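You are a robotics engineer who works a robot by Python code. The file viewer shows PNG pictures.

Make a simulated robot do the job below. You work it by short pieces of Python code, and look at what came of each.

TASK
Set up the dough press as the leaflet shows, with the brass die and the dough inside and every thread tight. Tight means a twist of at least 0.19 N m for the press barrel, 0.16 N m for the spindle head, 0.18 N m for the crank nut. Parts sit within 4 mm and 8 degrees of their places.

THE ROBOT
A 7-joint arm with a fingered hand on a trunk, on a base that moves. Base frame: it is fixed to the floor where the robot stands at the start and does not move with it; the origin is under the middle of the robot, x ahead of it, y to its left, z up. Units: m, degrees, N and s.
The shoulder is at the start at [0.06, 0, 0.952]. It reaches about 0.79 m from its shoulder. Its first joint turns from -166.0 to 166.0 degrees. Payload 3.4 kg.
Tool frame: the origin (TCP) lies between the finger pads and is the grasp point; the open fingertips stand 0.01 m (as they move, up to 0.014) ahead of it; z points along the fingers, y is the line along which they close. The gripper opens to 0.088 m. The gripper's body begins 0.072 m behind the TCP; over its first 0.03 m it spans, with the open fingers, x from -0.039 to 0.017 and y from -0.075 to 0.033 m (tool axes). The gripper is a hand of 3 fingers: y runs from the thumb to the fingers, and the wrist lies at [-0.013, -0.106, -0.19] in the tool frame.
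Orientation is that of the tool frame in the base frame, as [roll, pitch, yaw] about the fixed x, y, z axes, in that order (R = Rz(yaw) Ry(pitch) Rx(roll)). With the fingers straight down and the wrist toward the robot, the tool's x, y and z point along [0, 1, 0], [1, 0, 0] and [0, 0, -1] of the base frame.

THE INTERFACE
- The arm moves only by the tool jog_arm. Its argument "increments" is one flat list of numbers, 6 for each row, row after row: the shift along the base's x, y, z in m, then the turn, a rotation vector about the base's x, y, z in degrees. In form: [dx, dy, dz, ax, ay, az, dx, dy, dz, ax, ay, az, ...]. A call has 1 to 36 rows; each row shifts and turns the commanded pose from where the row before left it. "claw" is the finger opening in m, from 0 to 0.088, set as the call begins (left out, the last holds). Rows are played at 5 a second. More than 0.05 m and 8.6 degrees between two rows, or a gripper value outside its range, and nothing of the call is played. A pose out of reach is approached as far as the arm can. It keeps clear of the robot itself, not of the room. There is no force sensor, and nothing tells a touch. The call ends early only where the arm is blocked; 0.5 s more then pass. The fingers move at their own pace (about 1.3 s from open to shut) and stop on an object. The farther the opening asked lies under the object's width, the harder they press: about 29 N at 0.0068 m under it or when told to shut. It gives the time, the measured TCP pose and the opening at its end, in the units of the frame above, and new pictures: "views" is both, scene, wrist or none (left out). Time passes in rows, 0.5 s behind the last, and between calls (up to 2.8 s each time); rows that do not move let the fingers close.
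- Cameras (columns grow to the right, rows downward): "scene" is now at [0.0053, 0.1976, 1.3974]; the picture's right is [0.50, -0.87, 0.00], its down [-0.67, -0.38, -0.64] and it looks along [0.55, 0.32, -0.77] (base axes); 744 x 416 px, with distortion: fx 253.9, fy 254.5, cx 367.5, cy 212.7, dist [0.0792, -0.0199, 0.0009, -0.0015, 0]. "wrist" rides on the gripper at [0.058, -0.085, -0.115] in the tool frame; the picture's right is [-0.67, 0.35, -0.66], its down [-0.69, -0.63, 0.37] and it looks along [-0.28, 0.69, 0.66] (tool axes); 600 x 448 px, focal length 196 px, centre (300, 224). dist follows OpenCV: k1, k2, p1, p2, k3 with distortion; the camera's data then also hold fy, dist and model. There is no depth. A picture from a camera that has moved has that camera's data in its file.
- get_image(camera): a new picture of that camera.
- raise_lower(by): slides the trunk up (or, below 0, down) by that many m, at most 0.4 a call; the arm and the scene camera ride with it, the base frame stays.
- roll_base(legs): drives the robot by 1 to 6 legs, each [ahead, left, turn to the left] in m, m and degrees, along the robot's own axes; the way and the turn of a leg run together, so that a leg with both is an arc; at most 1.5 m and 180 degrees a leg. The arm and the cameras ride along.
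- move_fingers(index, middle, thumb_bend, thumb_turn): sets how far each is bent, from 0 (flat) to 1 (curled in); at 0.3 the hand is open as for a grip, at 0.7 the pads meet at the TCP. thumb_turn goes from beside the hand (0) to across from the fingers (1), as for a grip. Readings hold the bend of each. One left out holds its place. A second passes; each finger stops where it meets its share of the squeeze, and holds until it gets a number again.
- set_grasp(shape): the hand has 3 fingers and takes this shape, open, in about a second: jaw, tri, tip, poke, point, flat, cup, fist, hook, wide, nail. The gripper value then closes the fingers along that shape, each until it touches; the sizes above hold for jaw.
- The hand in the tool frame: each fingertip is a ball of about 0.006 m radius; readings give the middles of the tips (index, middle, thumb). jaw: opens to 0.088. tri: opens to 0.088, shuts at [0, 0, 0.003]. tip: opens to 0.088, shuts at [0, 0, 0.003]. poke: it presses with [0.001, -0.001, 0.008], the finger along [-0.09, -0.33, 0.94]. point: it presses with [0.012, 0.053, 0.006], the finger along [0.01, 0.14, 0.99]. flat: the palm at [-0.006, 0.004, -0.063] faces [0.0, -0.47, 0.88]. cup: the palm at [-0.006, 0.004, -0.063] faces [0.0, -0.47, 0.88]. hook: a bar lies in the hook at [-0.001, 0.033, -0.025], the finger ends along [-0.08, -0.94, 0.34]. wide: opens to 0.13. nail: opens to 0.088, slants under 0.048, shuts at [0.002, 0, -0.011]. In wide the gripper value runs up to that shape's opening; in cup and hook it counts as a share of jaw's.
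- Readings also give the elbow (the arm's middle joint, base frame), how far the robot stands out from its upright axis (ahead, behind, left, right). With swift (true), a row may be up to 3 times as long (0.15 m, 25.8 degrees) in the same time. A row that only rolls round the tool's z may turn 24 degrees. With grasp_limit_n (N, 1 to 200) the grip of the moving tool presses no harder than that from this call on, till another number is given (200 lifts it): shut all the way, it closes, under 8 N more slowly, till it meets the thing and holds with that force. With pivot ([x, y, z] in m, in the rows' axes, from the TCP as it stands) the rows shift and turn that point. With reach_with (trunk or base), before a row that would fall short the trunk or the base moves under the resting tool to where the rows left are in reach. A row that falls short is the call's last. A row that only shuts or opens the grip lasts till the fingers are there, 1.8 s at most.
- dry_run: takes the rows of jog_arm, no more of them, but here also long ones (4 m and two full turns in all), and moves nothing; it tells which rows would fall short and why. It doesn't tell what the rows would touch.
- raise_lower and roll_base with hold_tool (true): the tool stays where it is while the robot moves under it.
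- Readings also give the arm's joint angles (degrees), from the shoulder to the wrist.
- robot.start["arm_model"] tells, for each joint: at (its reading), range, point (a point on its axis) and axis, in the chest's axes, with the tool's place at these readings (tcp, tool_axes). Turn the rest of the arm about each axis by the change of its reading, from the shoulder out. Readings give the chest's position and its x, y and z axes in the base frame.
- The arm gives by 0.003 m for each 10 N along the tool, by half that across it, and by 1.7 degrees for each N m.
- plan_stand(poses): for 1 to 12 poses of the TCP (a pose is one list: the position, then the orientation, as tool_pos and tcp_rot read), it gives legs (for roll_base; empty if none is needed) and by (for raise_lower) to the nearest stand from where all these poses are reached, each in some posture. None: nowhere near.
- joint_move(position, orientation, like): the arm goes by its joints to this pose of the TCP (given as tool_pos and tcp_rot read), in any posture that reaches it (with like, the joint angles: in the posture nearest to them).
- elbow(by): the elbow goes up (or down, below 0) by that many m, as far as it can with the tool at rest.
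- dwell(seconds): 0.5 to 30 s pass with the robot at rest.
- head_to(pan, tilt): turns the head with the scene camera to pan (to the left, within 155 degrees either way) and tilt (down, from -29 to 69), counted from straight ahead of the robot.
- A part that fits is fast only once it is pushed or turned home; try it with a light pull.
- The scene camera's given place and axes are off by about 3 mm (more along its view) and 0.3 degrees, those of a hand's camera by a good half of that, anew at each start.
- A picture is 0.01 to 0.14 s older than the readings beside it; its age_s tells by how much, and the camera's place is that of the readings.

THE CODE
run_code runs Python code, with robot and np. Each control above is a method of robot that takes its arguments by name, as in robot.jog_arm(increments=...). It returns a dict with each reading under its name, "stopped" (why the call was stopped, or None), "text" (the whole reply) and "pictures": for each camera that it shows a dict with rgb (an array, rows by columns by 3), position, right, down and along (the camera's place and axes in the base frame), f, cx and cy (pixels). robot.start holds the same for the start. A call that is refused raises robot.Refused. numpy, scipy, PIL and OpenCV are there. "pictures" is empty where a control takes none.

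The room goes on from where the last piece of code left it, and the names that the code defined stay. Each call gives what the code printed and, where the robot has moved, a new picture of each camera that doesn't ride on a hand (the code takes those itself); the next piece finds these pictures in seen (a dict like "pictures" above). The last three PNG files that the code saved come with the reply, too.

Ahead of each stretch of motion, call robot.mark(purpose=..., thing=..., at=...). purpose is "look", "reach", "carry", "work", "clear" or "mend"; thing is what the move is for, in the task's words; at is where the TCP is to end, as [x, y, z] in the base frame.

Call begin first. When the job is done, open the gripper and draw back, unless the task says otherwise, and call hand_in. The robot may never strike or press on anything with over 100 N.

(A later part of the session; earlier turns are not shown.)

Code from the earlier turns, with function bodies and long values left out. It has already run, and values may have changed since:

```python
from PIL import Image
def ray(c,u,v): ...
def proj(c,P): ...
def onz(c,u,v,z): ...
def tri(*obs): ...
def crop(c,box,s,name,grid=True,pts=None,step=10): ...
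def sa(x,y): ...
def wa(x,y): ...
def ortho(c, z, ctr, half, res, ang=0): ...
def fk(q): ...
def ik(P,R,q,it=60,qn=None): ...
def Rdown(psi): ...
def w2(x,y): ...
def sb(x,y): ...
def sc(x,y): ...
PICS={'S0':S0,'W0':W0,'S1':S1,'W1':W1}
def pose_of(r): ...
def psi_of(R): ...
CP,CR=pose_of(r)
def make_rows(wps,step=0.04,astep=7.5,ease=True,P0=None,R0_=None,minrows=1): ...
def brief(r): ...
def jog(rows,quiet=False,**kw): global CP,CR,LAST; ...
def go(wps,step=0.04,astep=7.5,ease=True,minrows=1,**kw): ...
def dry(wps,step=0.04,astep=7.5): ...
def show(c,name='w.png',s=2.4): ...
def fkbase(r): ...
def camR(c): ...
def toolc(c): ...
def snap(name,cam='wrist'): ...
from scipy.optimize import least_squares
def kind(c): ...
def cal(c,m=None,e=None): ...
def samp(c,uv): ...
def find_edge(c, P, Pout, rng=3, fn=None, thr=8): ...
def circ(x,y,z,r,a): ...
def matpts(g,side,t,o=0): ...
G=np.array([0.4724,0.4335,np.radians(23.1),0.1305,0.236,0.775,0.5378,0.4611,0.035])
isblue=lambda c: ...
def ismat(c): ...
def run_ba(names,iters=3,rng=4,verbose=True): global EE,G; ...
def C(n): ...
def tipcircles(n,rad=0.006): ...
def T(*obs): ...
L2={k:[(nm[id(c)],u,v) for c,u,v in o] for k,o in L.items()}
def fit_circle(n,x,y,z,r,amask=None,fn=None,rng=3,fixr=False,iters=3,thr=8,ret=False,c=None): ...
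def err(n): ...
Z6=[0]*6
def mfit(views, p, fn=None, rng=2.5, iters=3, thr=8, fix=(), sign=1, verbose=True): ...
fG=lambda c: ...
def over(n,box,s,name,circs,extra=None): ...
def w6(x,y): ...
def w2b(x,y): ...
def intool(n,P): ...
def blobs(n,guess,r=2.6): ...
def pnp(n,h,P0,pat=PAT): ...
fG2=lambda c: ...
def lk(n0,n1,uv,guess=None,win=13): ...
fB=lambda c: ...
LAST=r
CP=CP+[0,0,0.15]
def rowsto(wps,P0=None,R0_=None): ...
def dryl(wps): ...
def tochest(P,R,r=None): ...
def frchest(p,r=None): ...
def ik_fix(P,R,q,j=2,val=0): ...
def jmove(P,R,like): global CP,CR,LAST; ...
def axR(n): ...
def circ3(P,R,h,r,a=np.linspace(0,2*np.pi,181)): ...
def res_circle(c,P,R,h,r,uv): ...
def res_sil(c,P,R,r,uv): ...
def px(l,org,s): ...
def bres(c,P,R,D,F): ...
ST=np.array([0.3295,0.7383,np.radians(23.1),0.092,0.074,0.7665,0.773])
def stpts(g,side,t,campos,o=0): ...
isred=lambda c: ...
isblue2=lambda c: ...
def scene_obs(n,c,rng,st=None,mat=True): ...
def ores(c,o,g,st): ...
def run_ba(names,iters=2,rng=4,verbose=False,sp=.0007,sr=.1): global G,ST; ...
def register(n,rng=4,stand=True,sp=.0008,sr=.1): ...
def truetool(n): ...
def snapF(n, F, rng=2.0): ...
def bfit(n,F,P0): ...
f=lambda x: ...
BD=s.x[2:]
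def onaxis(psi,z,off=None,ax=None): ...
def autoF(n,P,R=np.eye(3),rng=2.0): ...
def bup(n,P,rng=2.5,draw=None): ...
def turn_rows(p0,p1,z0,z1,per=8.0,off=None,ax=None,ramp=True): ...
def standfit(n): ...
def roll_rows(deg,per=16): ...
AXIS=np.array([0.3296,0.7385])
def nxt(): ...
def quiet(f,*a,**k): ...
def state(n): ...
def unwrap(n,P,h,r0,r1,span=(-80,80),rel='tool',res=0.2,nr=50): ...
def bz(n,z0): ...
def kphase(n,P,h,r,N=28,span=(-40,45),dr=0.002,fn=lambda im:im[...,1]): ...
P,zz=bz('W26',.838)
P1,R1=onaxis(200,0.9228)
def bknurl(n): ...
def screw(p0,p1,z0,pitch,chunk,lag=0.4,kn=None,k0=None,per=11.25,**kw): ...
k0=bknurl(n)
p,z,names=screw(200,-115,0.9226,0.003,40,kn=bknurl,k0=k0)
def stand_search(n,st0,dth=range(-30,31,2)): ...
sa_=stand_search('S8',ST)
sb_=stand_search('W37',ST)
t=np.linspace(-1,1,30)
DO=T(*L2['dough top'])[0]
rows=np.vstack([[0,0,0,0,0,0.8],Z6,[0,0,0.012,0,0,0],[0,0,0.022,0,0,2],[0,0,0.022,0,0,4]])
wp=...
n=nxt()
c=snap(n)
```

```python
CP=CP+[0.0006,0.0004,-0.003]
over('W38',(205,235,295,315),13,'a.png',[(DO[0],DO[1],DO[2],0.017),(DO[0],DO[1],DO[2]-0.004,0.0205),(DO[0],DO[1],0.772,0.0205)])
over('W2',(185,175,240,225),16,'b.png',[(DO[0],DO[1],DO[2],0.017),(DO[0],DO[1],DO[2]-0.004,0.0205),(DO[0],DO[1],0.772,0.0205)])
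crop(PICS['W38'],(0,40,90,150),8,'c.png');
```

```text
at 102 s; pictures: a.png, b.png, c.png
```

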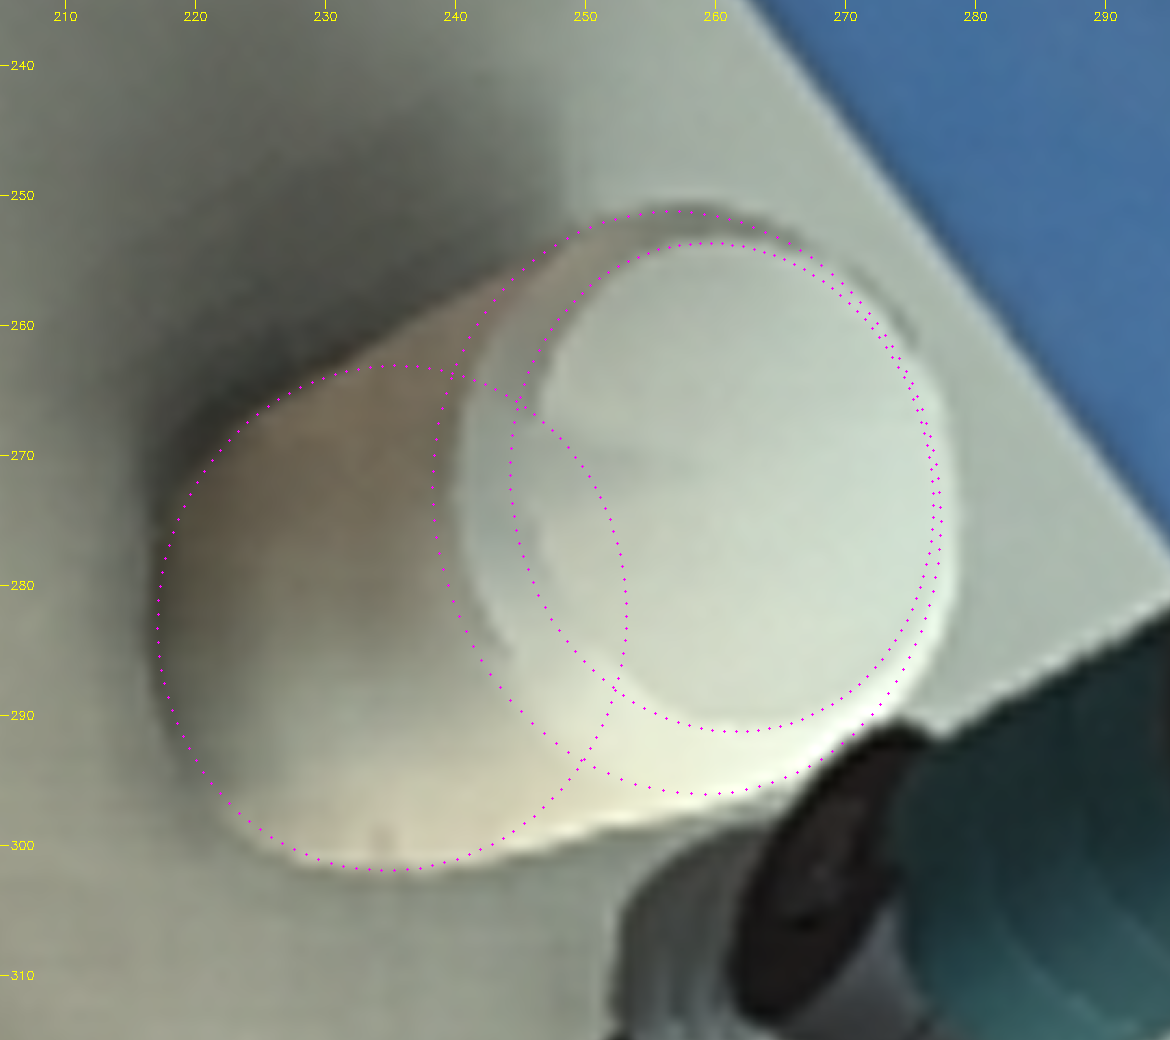

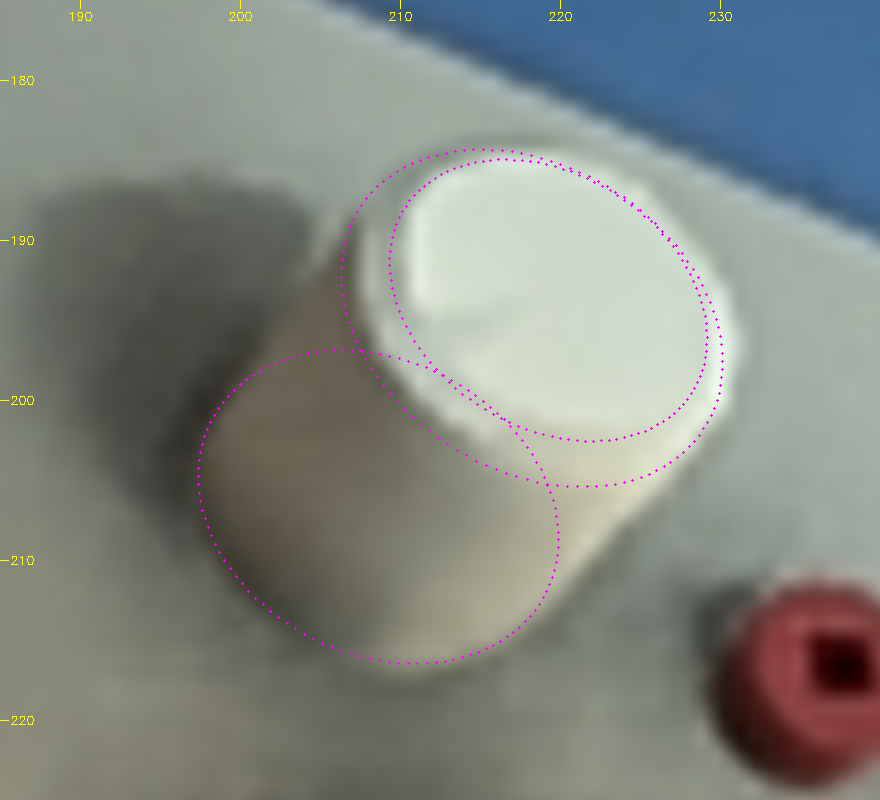

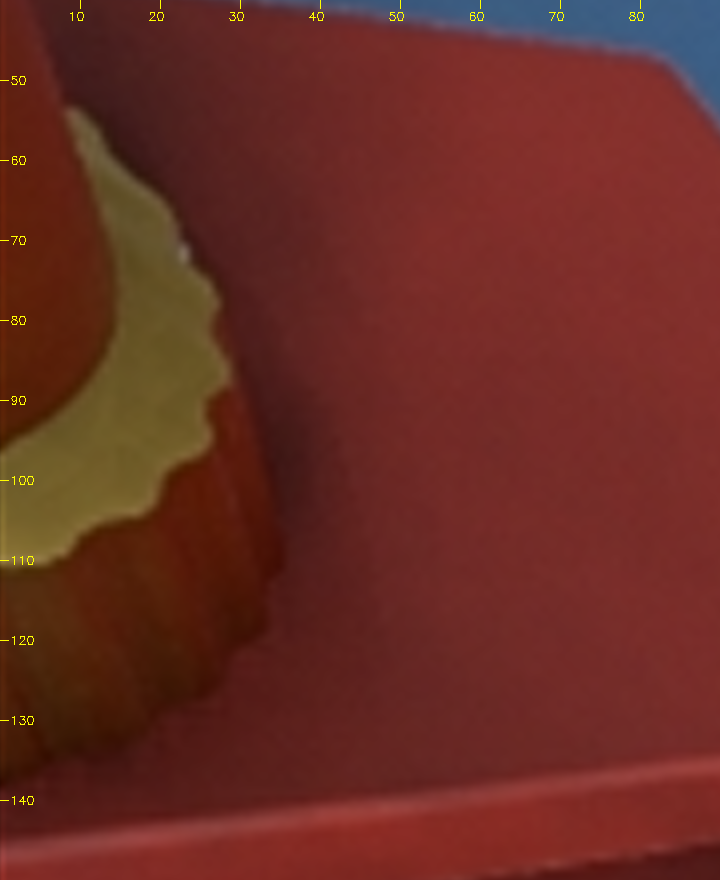

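```python
OFFG=np.array([-0.001,-0.001,0])
Pg,Rg=onaxis(35,0.8175,OFFG,DO[:2])
go([(Pg,Rg)],step=0.016,claw=0.062,quiet=True)
jog(Z6,claw=0.0,grasp_limit_n=11)
nA=nxt();snap(nA);register(nA)
Pt,Rt=onaxis(35,1.006,OFFG)
robot.mark(purpose='carry',thing='dough',at=[float(Pt[0]),float(Pt[1]),0.958])
go([(CP+[0,0,0.06],Rg),([0.45,0.63,0.98],Rg),([0.40,0.675,1.02],Rg),(Pt+[0.012,-0.012,0.016],Rt),(Pt,Rt)],step=0.033)
nB=nxt();snap(nB);register(nB)
t,R=toolc(PICS[nB]);dd=t+R@intool(nA,[DO[0],DO[1],0.8265]);print(dd)
a=over(nA,(205,205,335,325),7,None,[(DO[0],DO[1],0.8265,0.017),(DO[0],DO[1],0.772,0.021)])
b=over(nB,(205,205,335,325),7,None,[(*dd,0.017),(dd[0],dd[1],dd[2]-0.0545,0.021),(*AXIS,0.946,0.0246)])
Image.fromarray(np.hstack([a,b])).save('d.png')
```

```text
t 104.9 pos [0.476  0.6094 0.8167] psi 34.9 rot [179.8, 0.1, 124.9] w 0.0348 stop None 
   err mm [ 2.   0.3 -0.8] rot err [ 0.03 -0.22 -0.1 ] q [25.4, 47.7, 25.3, 108.6, 23.2, -8.9, -49.3] 
   tips [[0.0052, 0.0239, 0.0038], [-0.0083, 0.0215, 0.0035], [0.0001, -0.0238, 0.0022]] bend [0.54, 0.55, 0.54, 1.0]
W39 rest pose [0.476  0.6088 0.8153] psi 34.79 err mm [ 2.  -0.3 -2.2] rot err [-0.07 -0.16 -0.21]
reg W39 [-0.54 -0.44  0.07] [ 0.08 -0.03 -0.04] [(0, 47, 0.1, 0.09), (5, 19, -0.08, 0.19), (2, 7, -0.38, 0.12), (8, 22, -0.06, 0.21), (4, 25, -0.14, 0.29)]
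t 107.9 pos [0.3291 0.7387 1.0061] psi 34.9 rot [179.8, 0.2, 124.9] w 0.0343 stop None 
   err mm [-0.7 -1.2  0.1] rot err [-0.05 -0.28 -0.1 ] q [-41.7, 7.5, -14.3, 120.1, -26.2, 18.5, 38.8] 
   tips [[0.0053, 0.0228, 0.0025], [-0.0086, 0.0224, 0.0038], [0.0001, -0.0238, 0.0022]] bend [0.54, 0.55, 0.55, 1.0]
W40 rest pose [0.3291 0.7368 1.0057] psi 34.76 err mm [-0.8 -3.1 -0.3] rot err [-0.18 -0.18 -0.24]
reg W40 [ 0.08 -1.32 -0.24] [ 0.11 -0.03  0.03] [(0, 59, -0.01, 0.07), (5, 9, 0.22, 0.13), (6, 35, 0.02, 0.14), (7, 35, 0.01, 0.4), (3, 7, 0.21, 0.16), (8, 27, 0.07, 0.12), (4, 25, -0.16, 0.18)]
[0.3268 0.7356 1.0169]
at 108 s; pictures: scene, d.png
```

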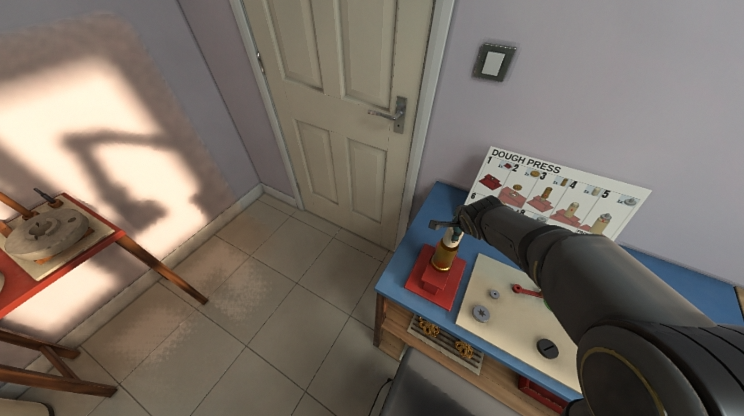

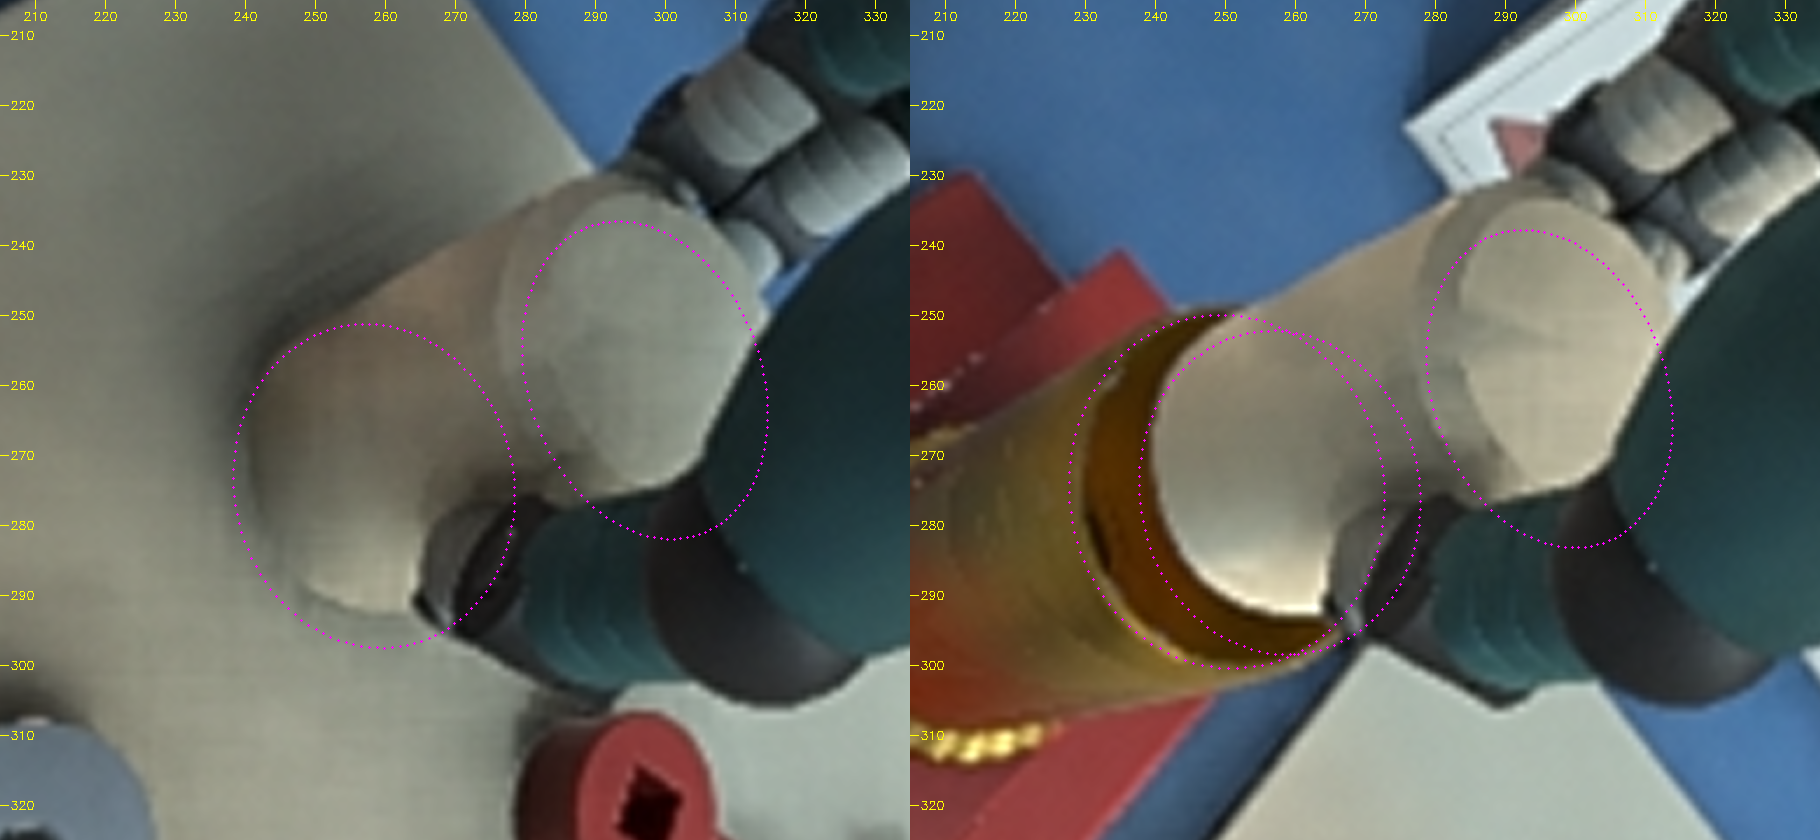

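```python
fW=lambda c:c[...,2]
q=mfit([(nB,[(100,240)])],(dd[0]+.003,dd[1]+.002,dd[2]-0.0545,0.0208),fn=fW,fix=(2,3),rng=3)
q2=mfit([(nB,[(100,240)])],q,fn=fW,fix=(2,),rng=2)
q3=mfit([(nB,[(0,230)])],(dd[0]+.003,dd[1]+.002,dd[2],0.017),fn=fW,fix=(2,3),rng=3,thr=3)
m=mfit([(nB,[(100,260)])],(*AXIS,0.946,0.0246),fn=fB,sign=-1,fix=(2,3),rng=3)
over(nB,(215,220,325,310),12,'a.png',[q,q3,m]);
```

```text
fit [0.3294 0.7389 0.9624 0.0208] n 56 rms 0.22
fit [0.3289 0.739  0.9624 0.0204] n 56 rms 0.18
fit [0.3322 0.7384 1.0169 0.017 ] n 78 rms 0.29
fit [0.3314 0.7384 0.946  0.0246] n 64 rms 0.33
at 108 s; pictures: a.png
```

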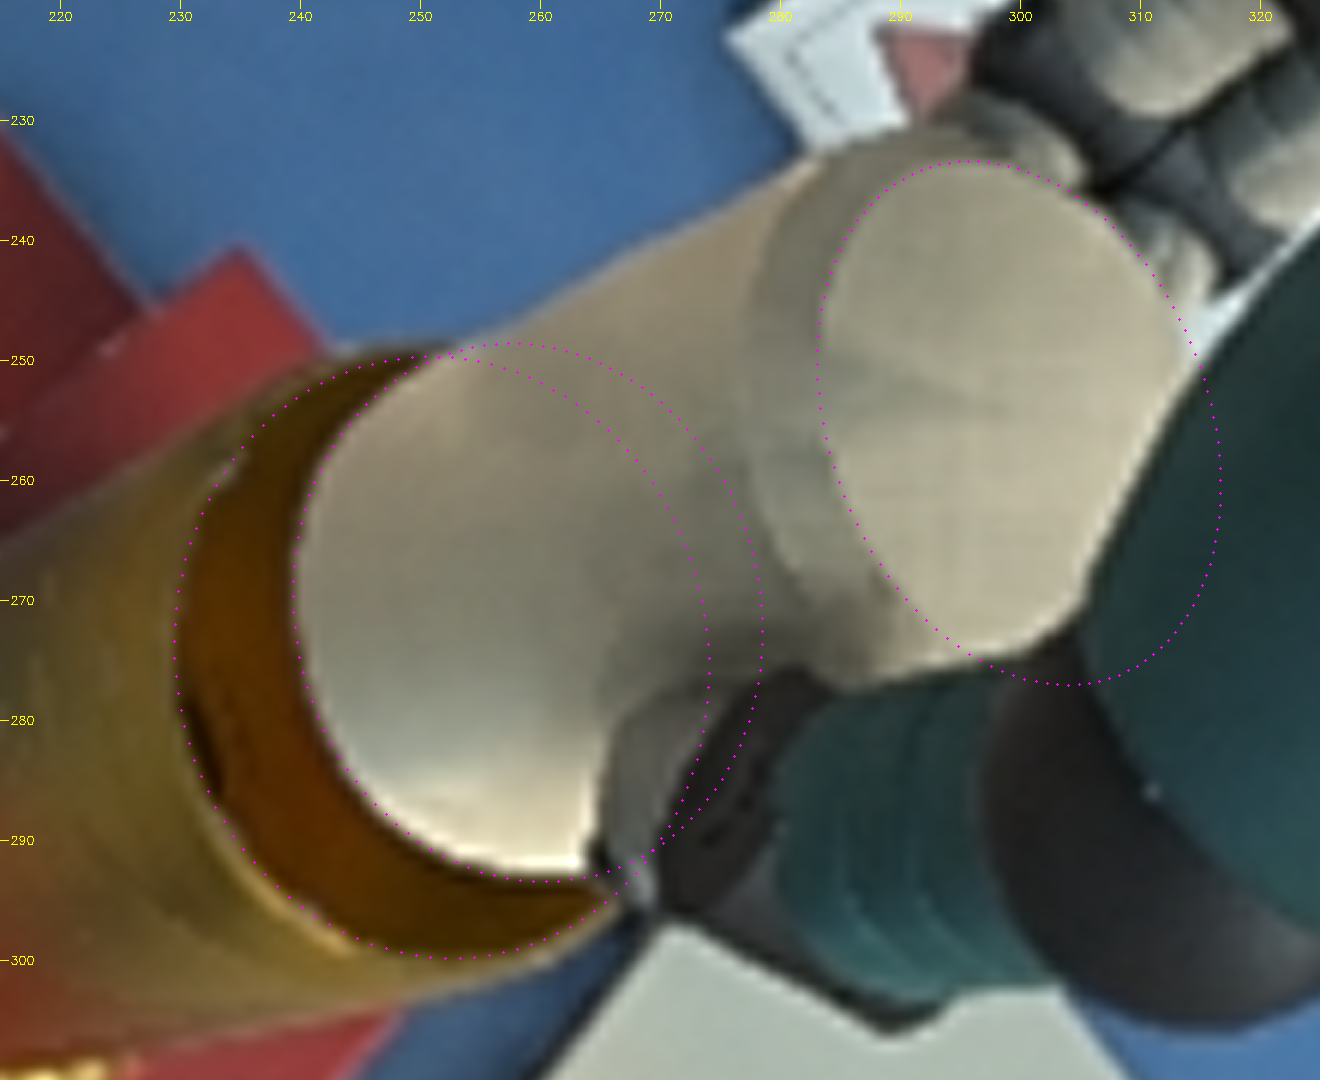

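```python
go([(CP+[0.0006,0,-0.046],CR)],step=0.011)
n=nxt();c=snap(n);register(n);over(n,(205,205,335,325),9,'a.png',[(*AXIS,0.946,0.0246)]);
```

```text
t 109.7 pos [0.33   0.7406 0.959 ] psi 34.8 rot [179.8, 0.0, 124.8] w 0.0343 stop None 
   err mm [-0.4  0.7 -1. ] rot err [ 0.11 -0.16 -0.2 ] q [-46.2, 14.5, -19.3, 122.0, -33.3, 10.1, 48.4] 
   tips [[0.0053, 0.0228, 0.0025], [-0.01, 0.0228, 0.003], [0.0001, -0.0238, 0.0022]] bend [0.54, 0.55, 0.55, 1.0]
W41 rest pose [0.3295 0.7402 0.959 ] psi 34.73 err mm [-0.9  0.3 -1. ] rot err [-0.14 -0.07 -0.27]
reg W41 [ 0.68 -0.15 -0.11] [ 0.09 -0.03 -0.02] [(0, 58, 0.03, 0.05), (5, 9, 0.23, 0.11), (6, 35, 0.03, 0.12), (7, 35, -0.04, 0.46), (3, 5, 0.26, 0.09), (8, 27, 0.09, 0.11), (4, 24, -0.15, 0.27)]
at 110 s; pictures: scene, a.png
```

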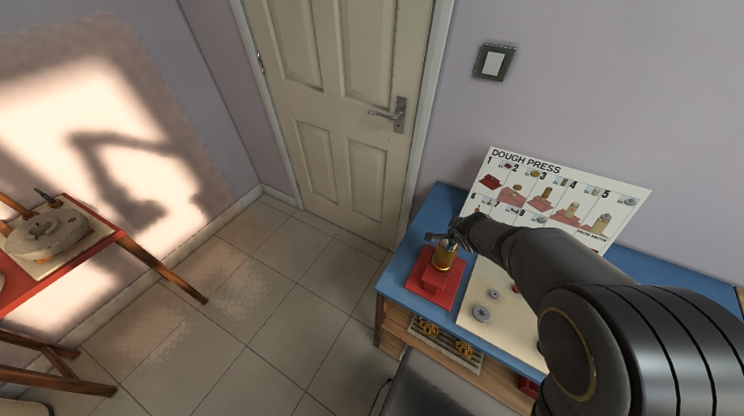

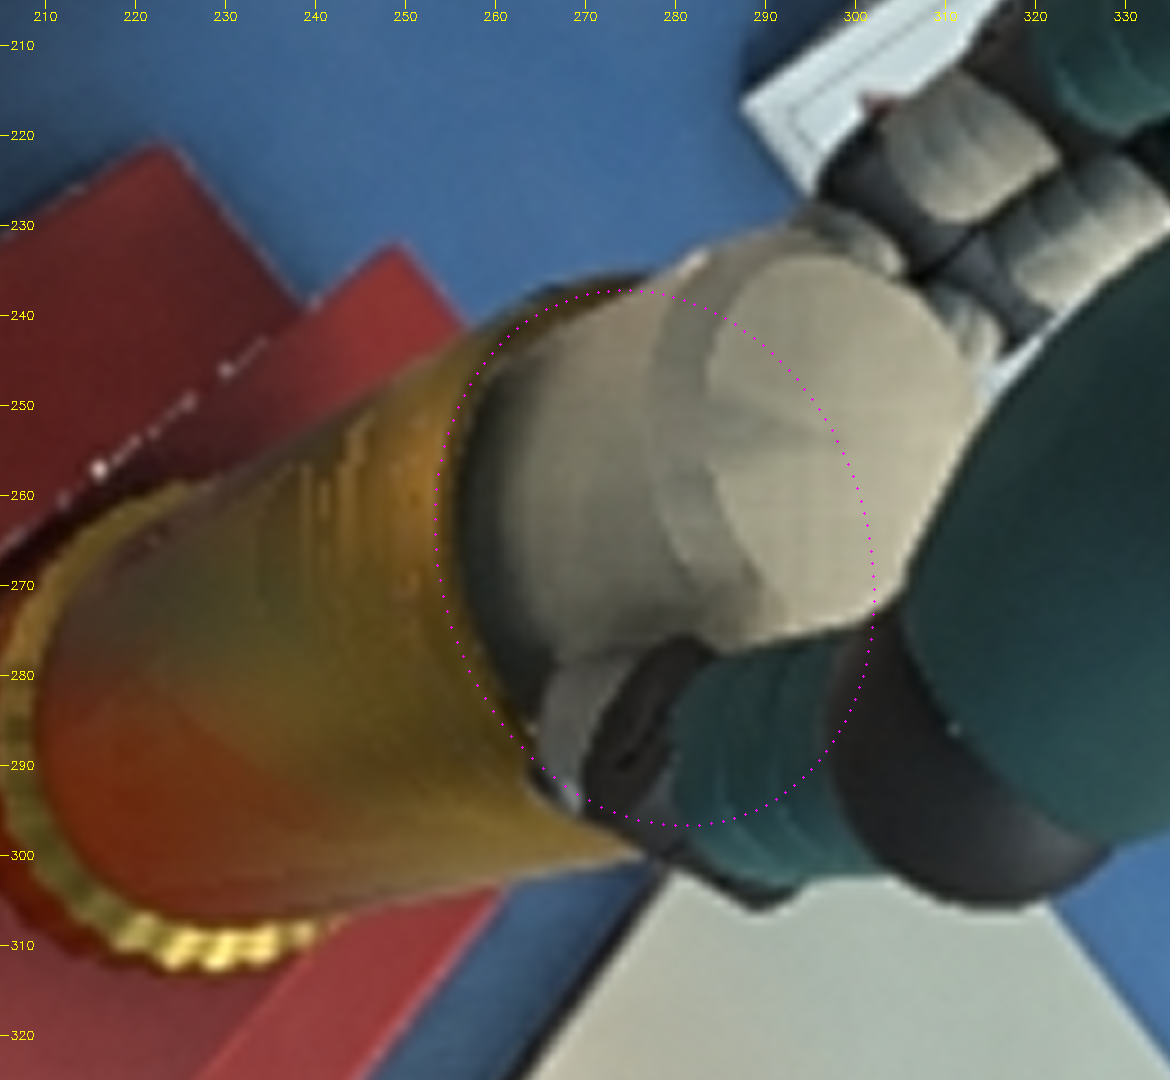

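```python
robot.mark(purpose='clear',thing='dough',at=[0.335,0.735,0.99])
jog([[0,0,0.001,0,0,0],Z6,[0,0,0.01,0,0,0],[0.002,-0.002,0.018,0,0,-3]],claw=0.055,quiet=True)
PL=T(*L2['plunger top'])[0];print(PL)
robot.mark(purpose='reach',thing='plunger',at=[float(PL[0]),float(PL[1]),0.793])
go([([0.392,0.668,0.99],Rdown(-12))],step=0.03,claw=0.04)
n=nxt();c=snap(n);register(n);show(c)
```

```text
[0.5973 0.4067 0.7968]
t 113.2 pos [0.3912 0.6692 0.9902] psi -12.2 rot [-179.9, -0.2, 77.8] w 0.0395 stop None 
   err mm [-0.8  1.2  0.2] rot err [ 0.22  0.06 -0.2 ] q [-55.6, 17.8, -34.4, 113.0, -36.1, 37.7, 85.8] 
   tips [[0.005, 0.0264, 0.0028], [-0.0093, 0.0253, 0.0029], [-0.0001, -0.0272, 0.0032]] bend [0.52, 0.52, 0.53, 1.0]
W42 rest pose [0.3905 0.6697 0.9894] psi -12.20 err mm [-1.5  1.7 -0.6] rot err [ 0.01  0.15 -0.2 ]
reg W42 [0.35 0.04 0.03] [ 0.    0.05 -0.05] [(0, 25, 0.05, 0.12), (5, 35, -0.28, 0.48), (1, 70, 0.07, 0.1), (6, 25, -0.27, 0.17), (7, 13, 0.34, 0.11), (3, 26, -0.06, 0.14), (8, 35, 0.28, 0.1), (4, 10, 0.41, 0.39)]
at 113 s; pictures: scene, w.png
```

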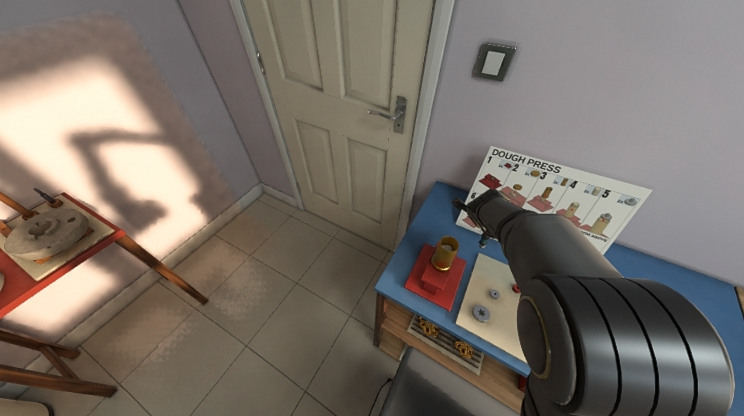

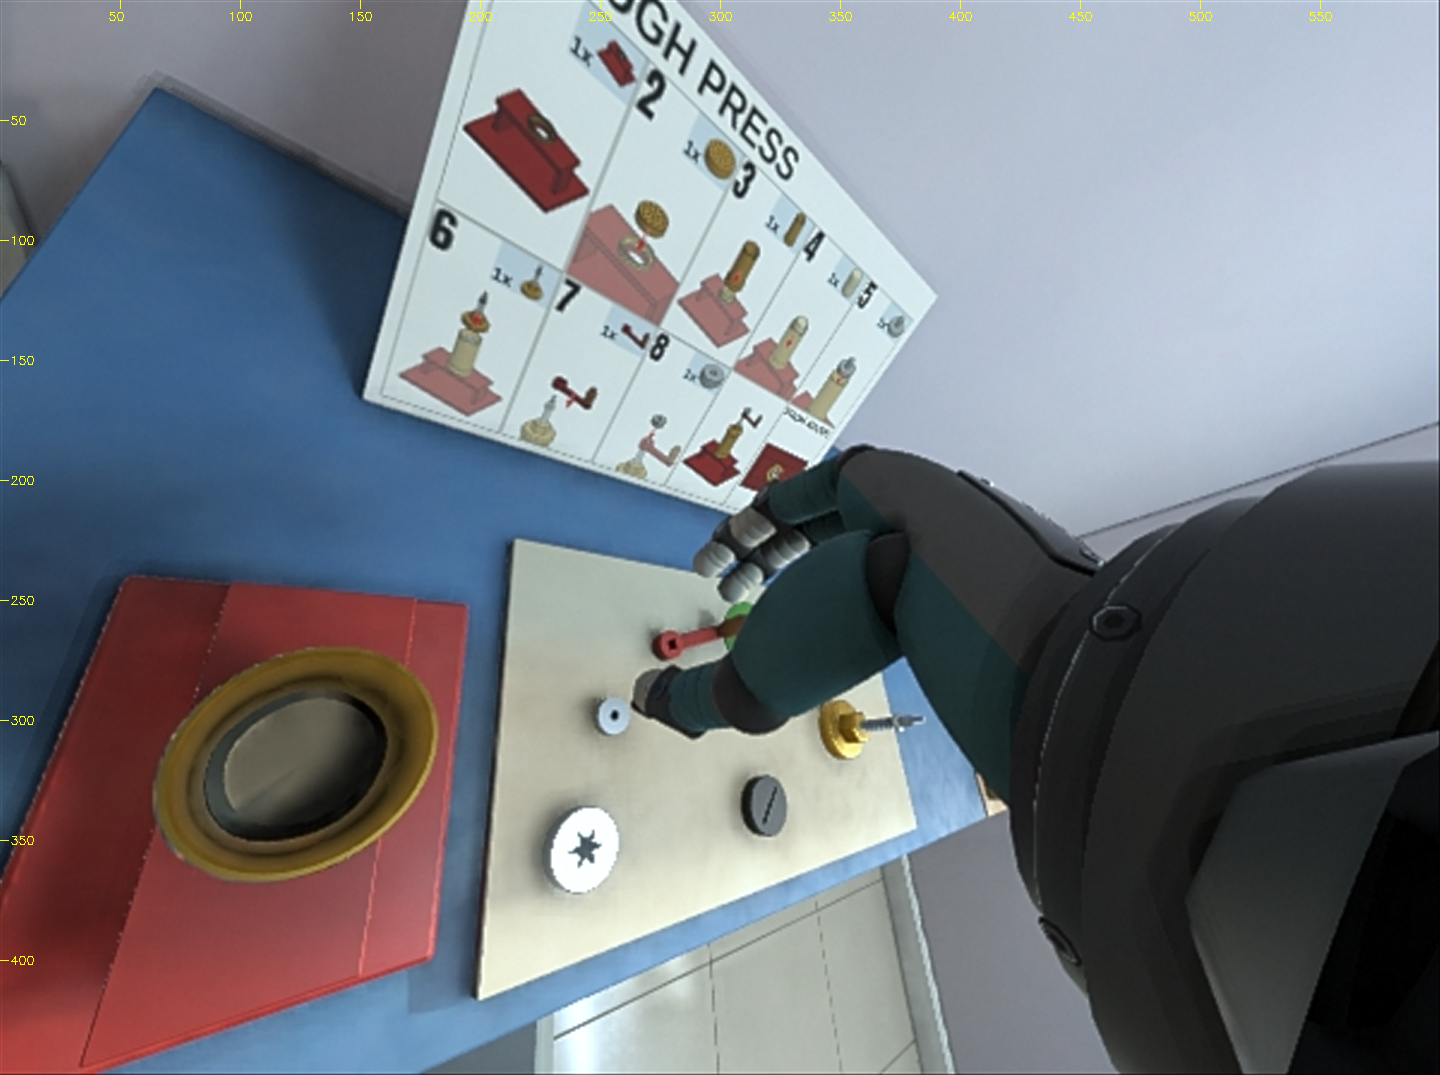

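```python
print(C('W42')['position'])
mo=mfit([('W42',None)],(*AXIS,0.9465,0.0262),fn=lambda c:c[...,1]-c[...,2],fix=(3,),rng=3)
mo2=mfit([('W42',None),('W40',[(20,80)]),('W41',[(20,80)])],mo,fn=lambda c:c[...,1]-c[...,2],rng=2)
dq=mfit([('W42',None)],(*AXIS,0.912,0.017),fn=fB,fix=(3,),rng=4,thr=3)
over('W42',(55,260,195,380),9,'a.png',[mo,dq,(mo[0],mo[1],mo[2],0.0235)]);
crop(PICS['W42'],(330,275,400,330),16,'b.png');
go([([0.52,0.50,0.93],Rdown(-15)),([PL[0]-0.008,PL[1]+0.01,0.865],Rdown(-15)),([PL[0],PL[1],0.83],Rdown(-15))],step=0.04)
n=nxt();c=snap(n);register(n);show(c)
```

```text
[0.3173 0.7437 1.1074]
fit [0.3297 0.7381 0.9443 0.0262] n 144 rms 0.17
fit [0.3292 0.7384 0.9511 0.0251] n 154 rms 0.23
fit [0.3298 0.7388 0.9101 0.017 ] n 134 rms 0.30
t 116.2 pos [0.5981 0.4048 0.83  ] psi -14.9 rot [-180.0, 0.1, 75.1] w 0.0397 stop None 
   err mm [ 0.8 -1.9  0. ] rot err [-0.1   0.03  0.1 ] q [10.8, 52.8, -13.8, 88.1, -23.6, 5.7, 44.9] 
   tips [[0.005, 0.0264, 0.0028], [-0.0093, 0.0253, 0.0029], [-0.0001, -0.0272, 0.0032]] bend [0.52, 0.52, 0.53, 1.0]
W43 rest pose [0.5968 0.4055 0.8295] psi -14.97 err mm [-0.5 -1.1 -0.5] rot err [-0.2   0.25  0.03]
reg W43 [-1.28 -1.7   0.11] [-0.    0.17 -0.06] [(0, 27, -0.48, 0.19), (3, 26, 0.11, 0.31), (4, 32, 0.36, 0.6)]
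at 116 s; pictures: scene, a.png, b.png, w.png
```

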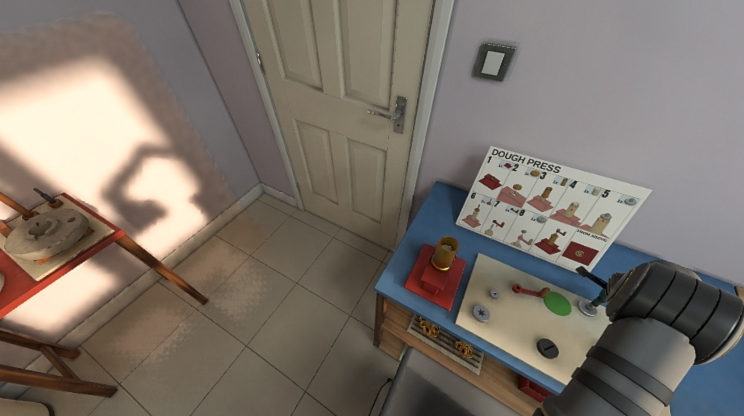

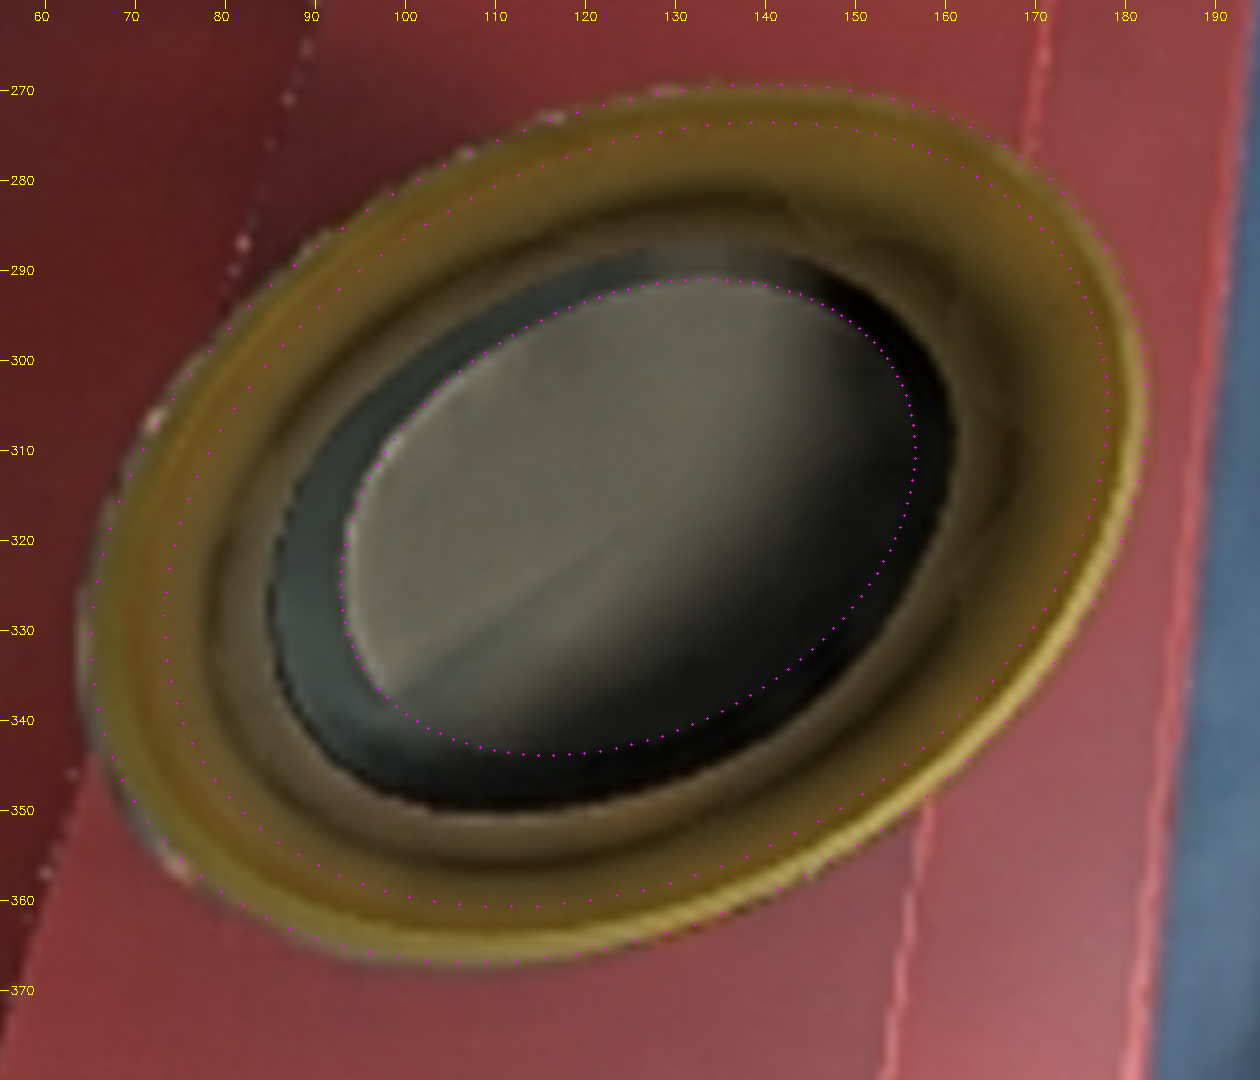

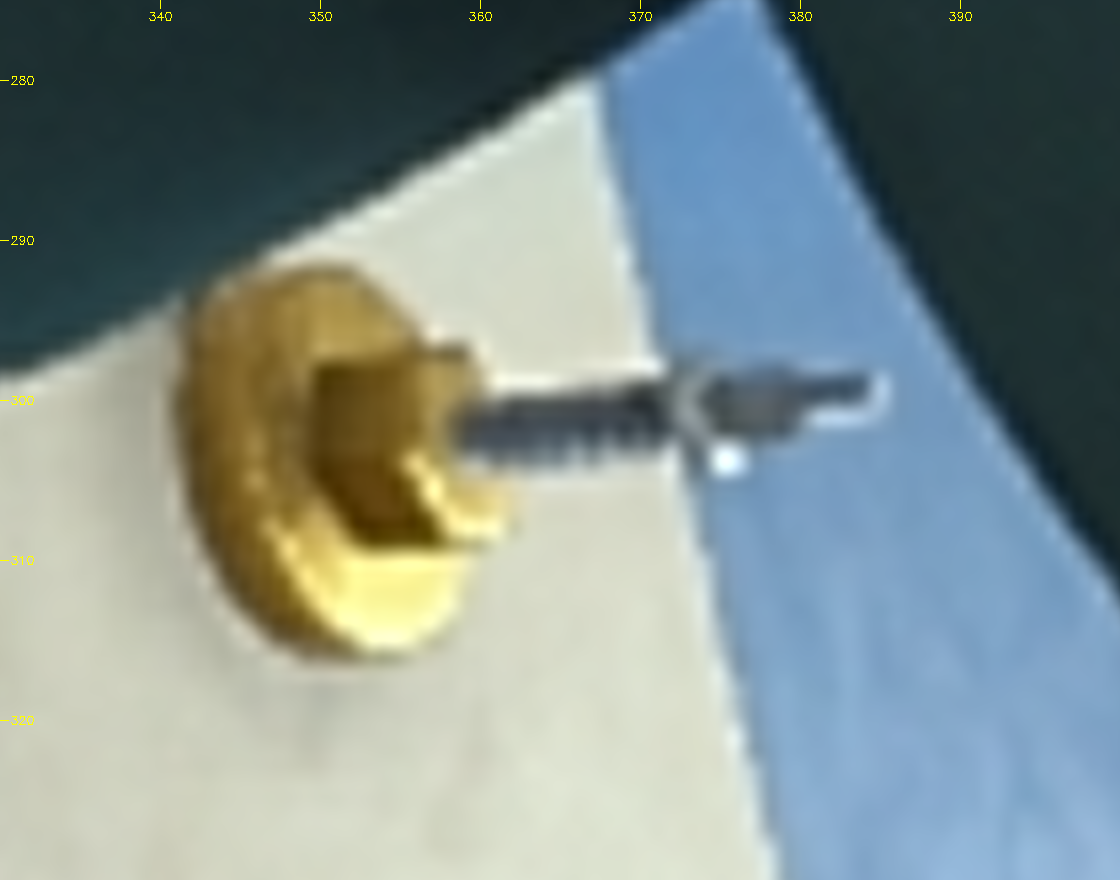

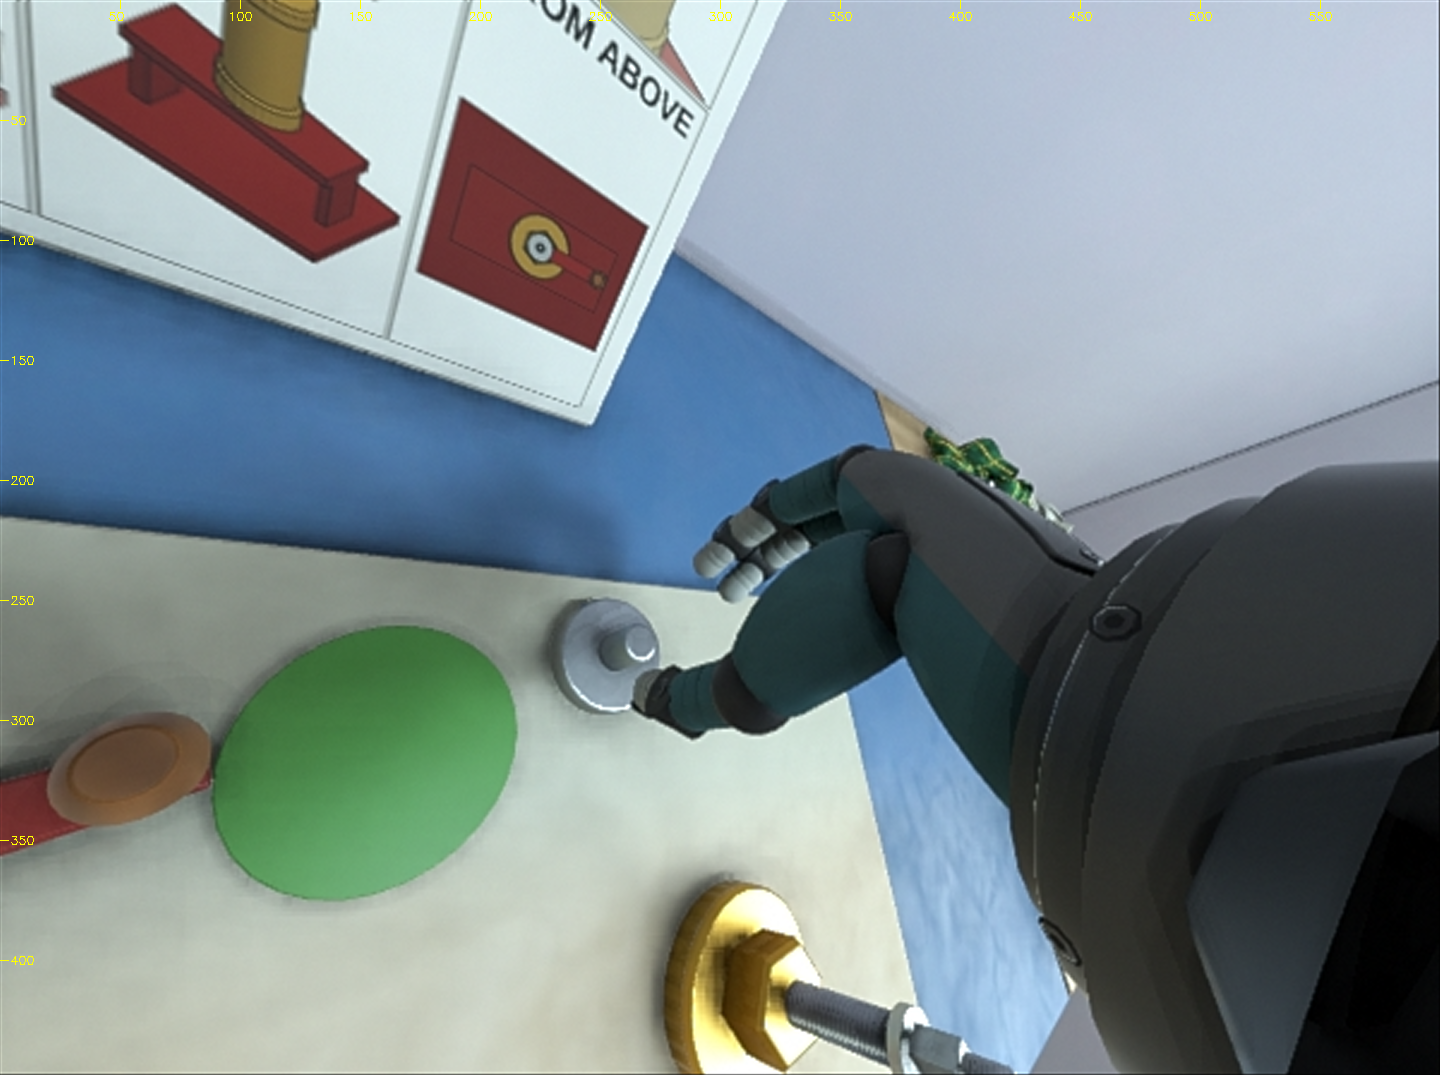

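```python
EE['W43']=np.zeros(6)
pd=mfit([('W3',None)],(0.597,0.4065,0.777,0.0225),fix=(2,),rng=4)
pk=mfit([('W3',None)],(0.597,0.4065,0.796,0.007),fix=(2,),rng=4)
a=over('W43',(215,235,295,310),12,'a.png',[pd,pk,(pd[0],pd[1],0.7685,pd[3])])
over('W38',(335,360,395,425),14,'b.png',[pd,pk,(pd[0],pd[1],0.7685,pd[3])])
crop(PICS['W43'],(265,355,435,448),9,'c.png');
```

```text
fit [0.598  0.4074 0.777  0.0225] n 130 rms 0.63
fit [0.5981 0.4074 0.796  0.0072] n 124 rms 0.83
at 116 s; pictures: a.png, b.png, c.png
```

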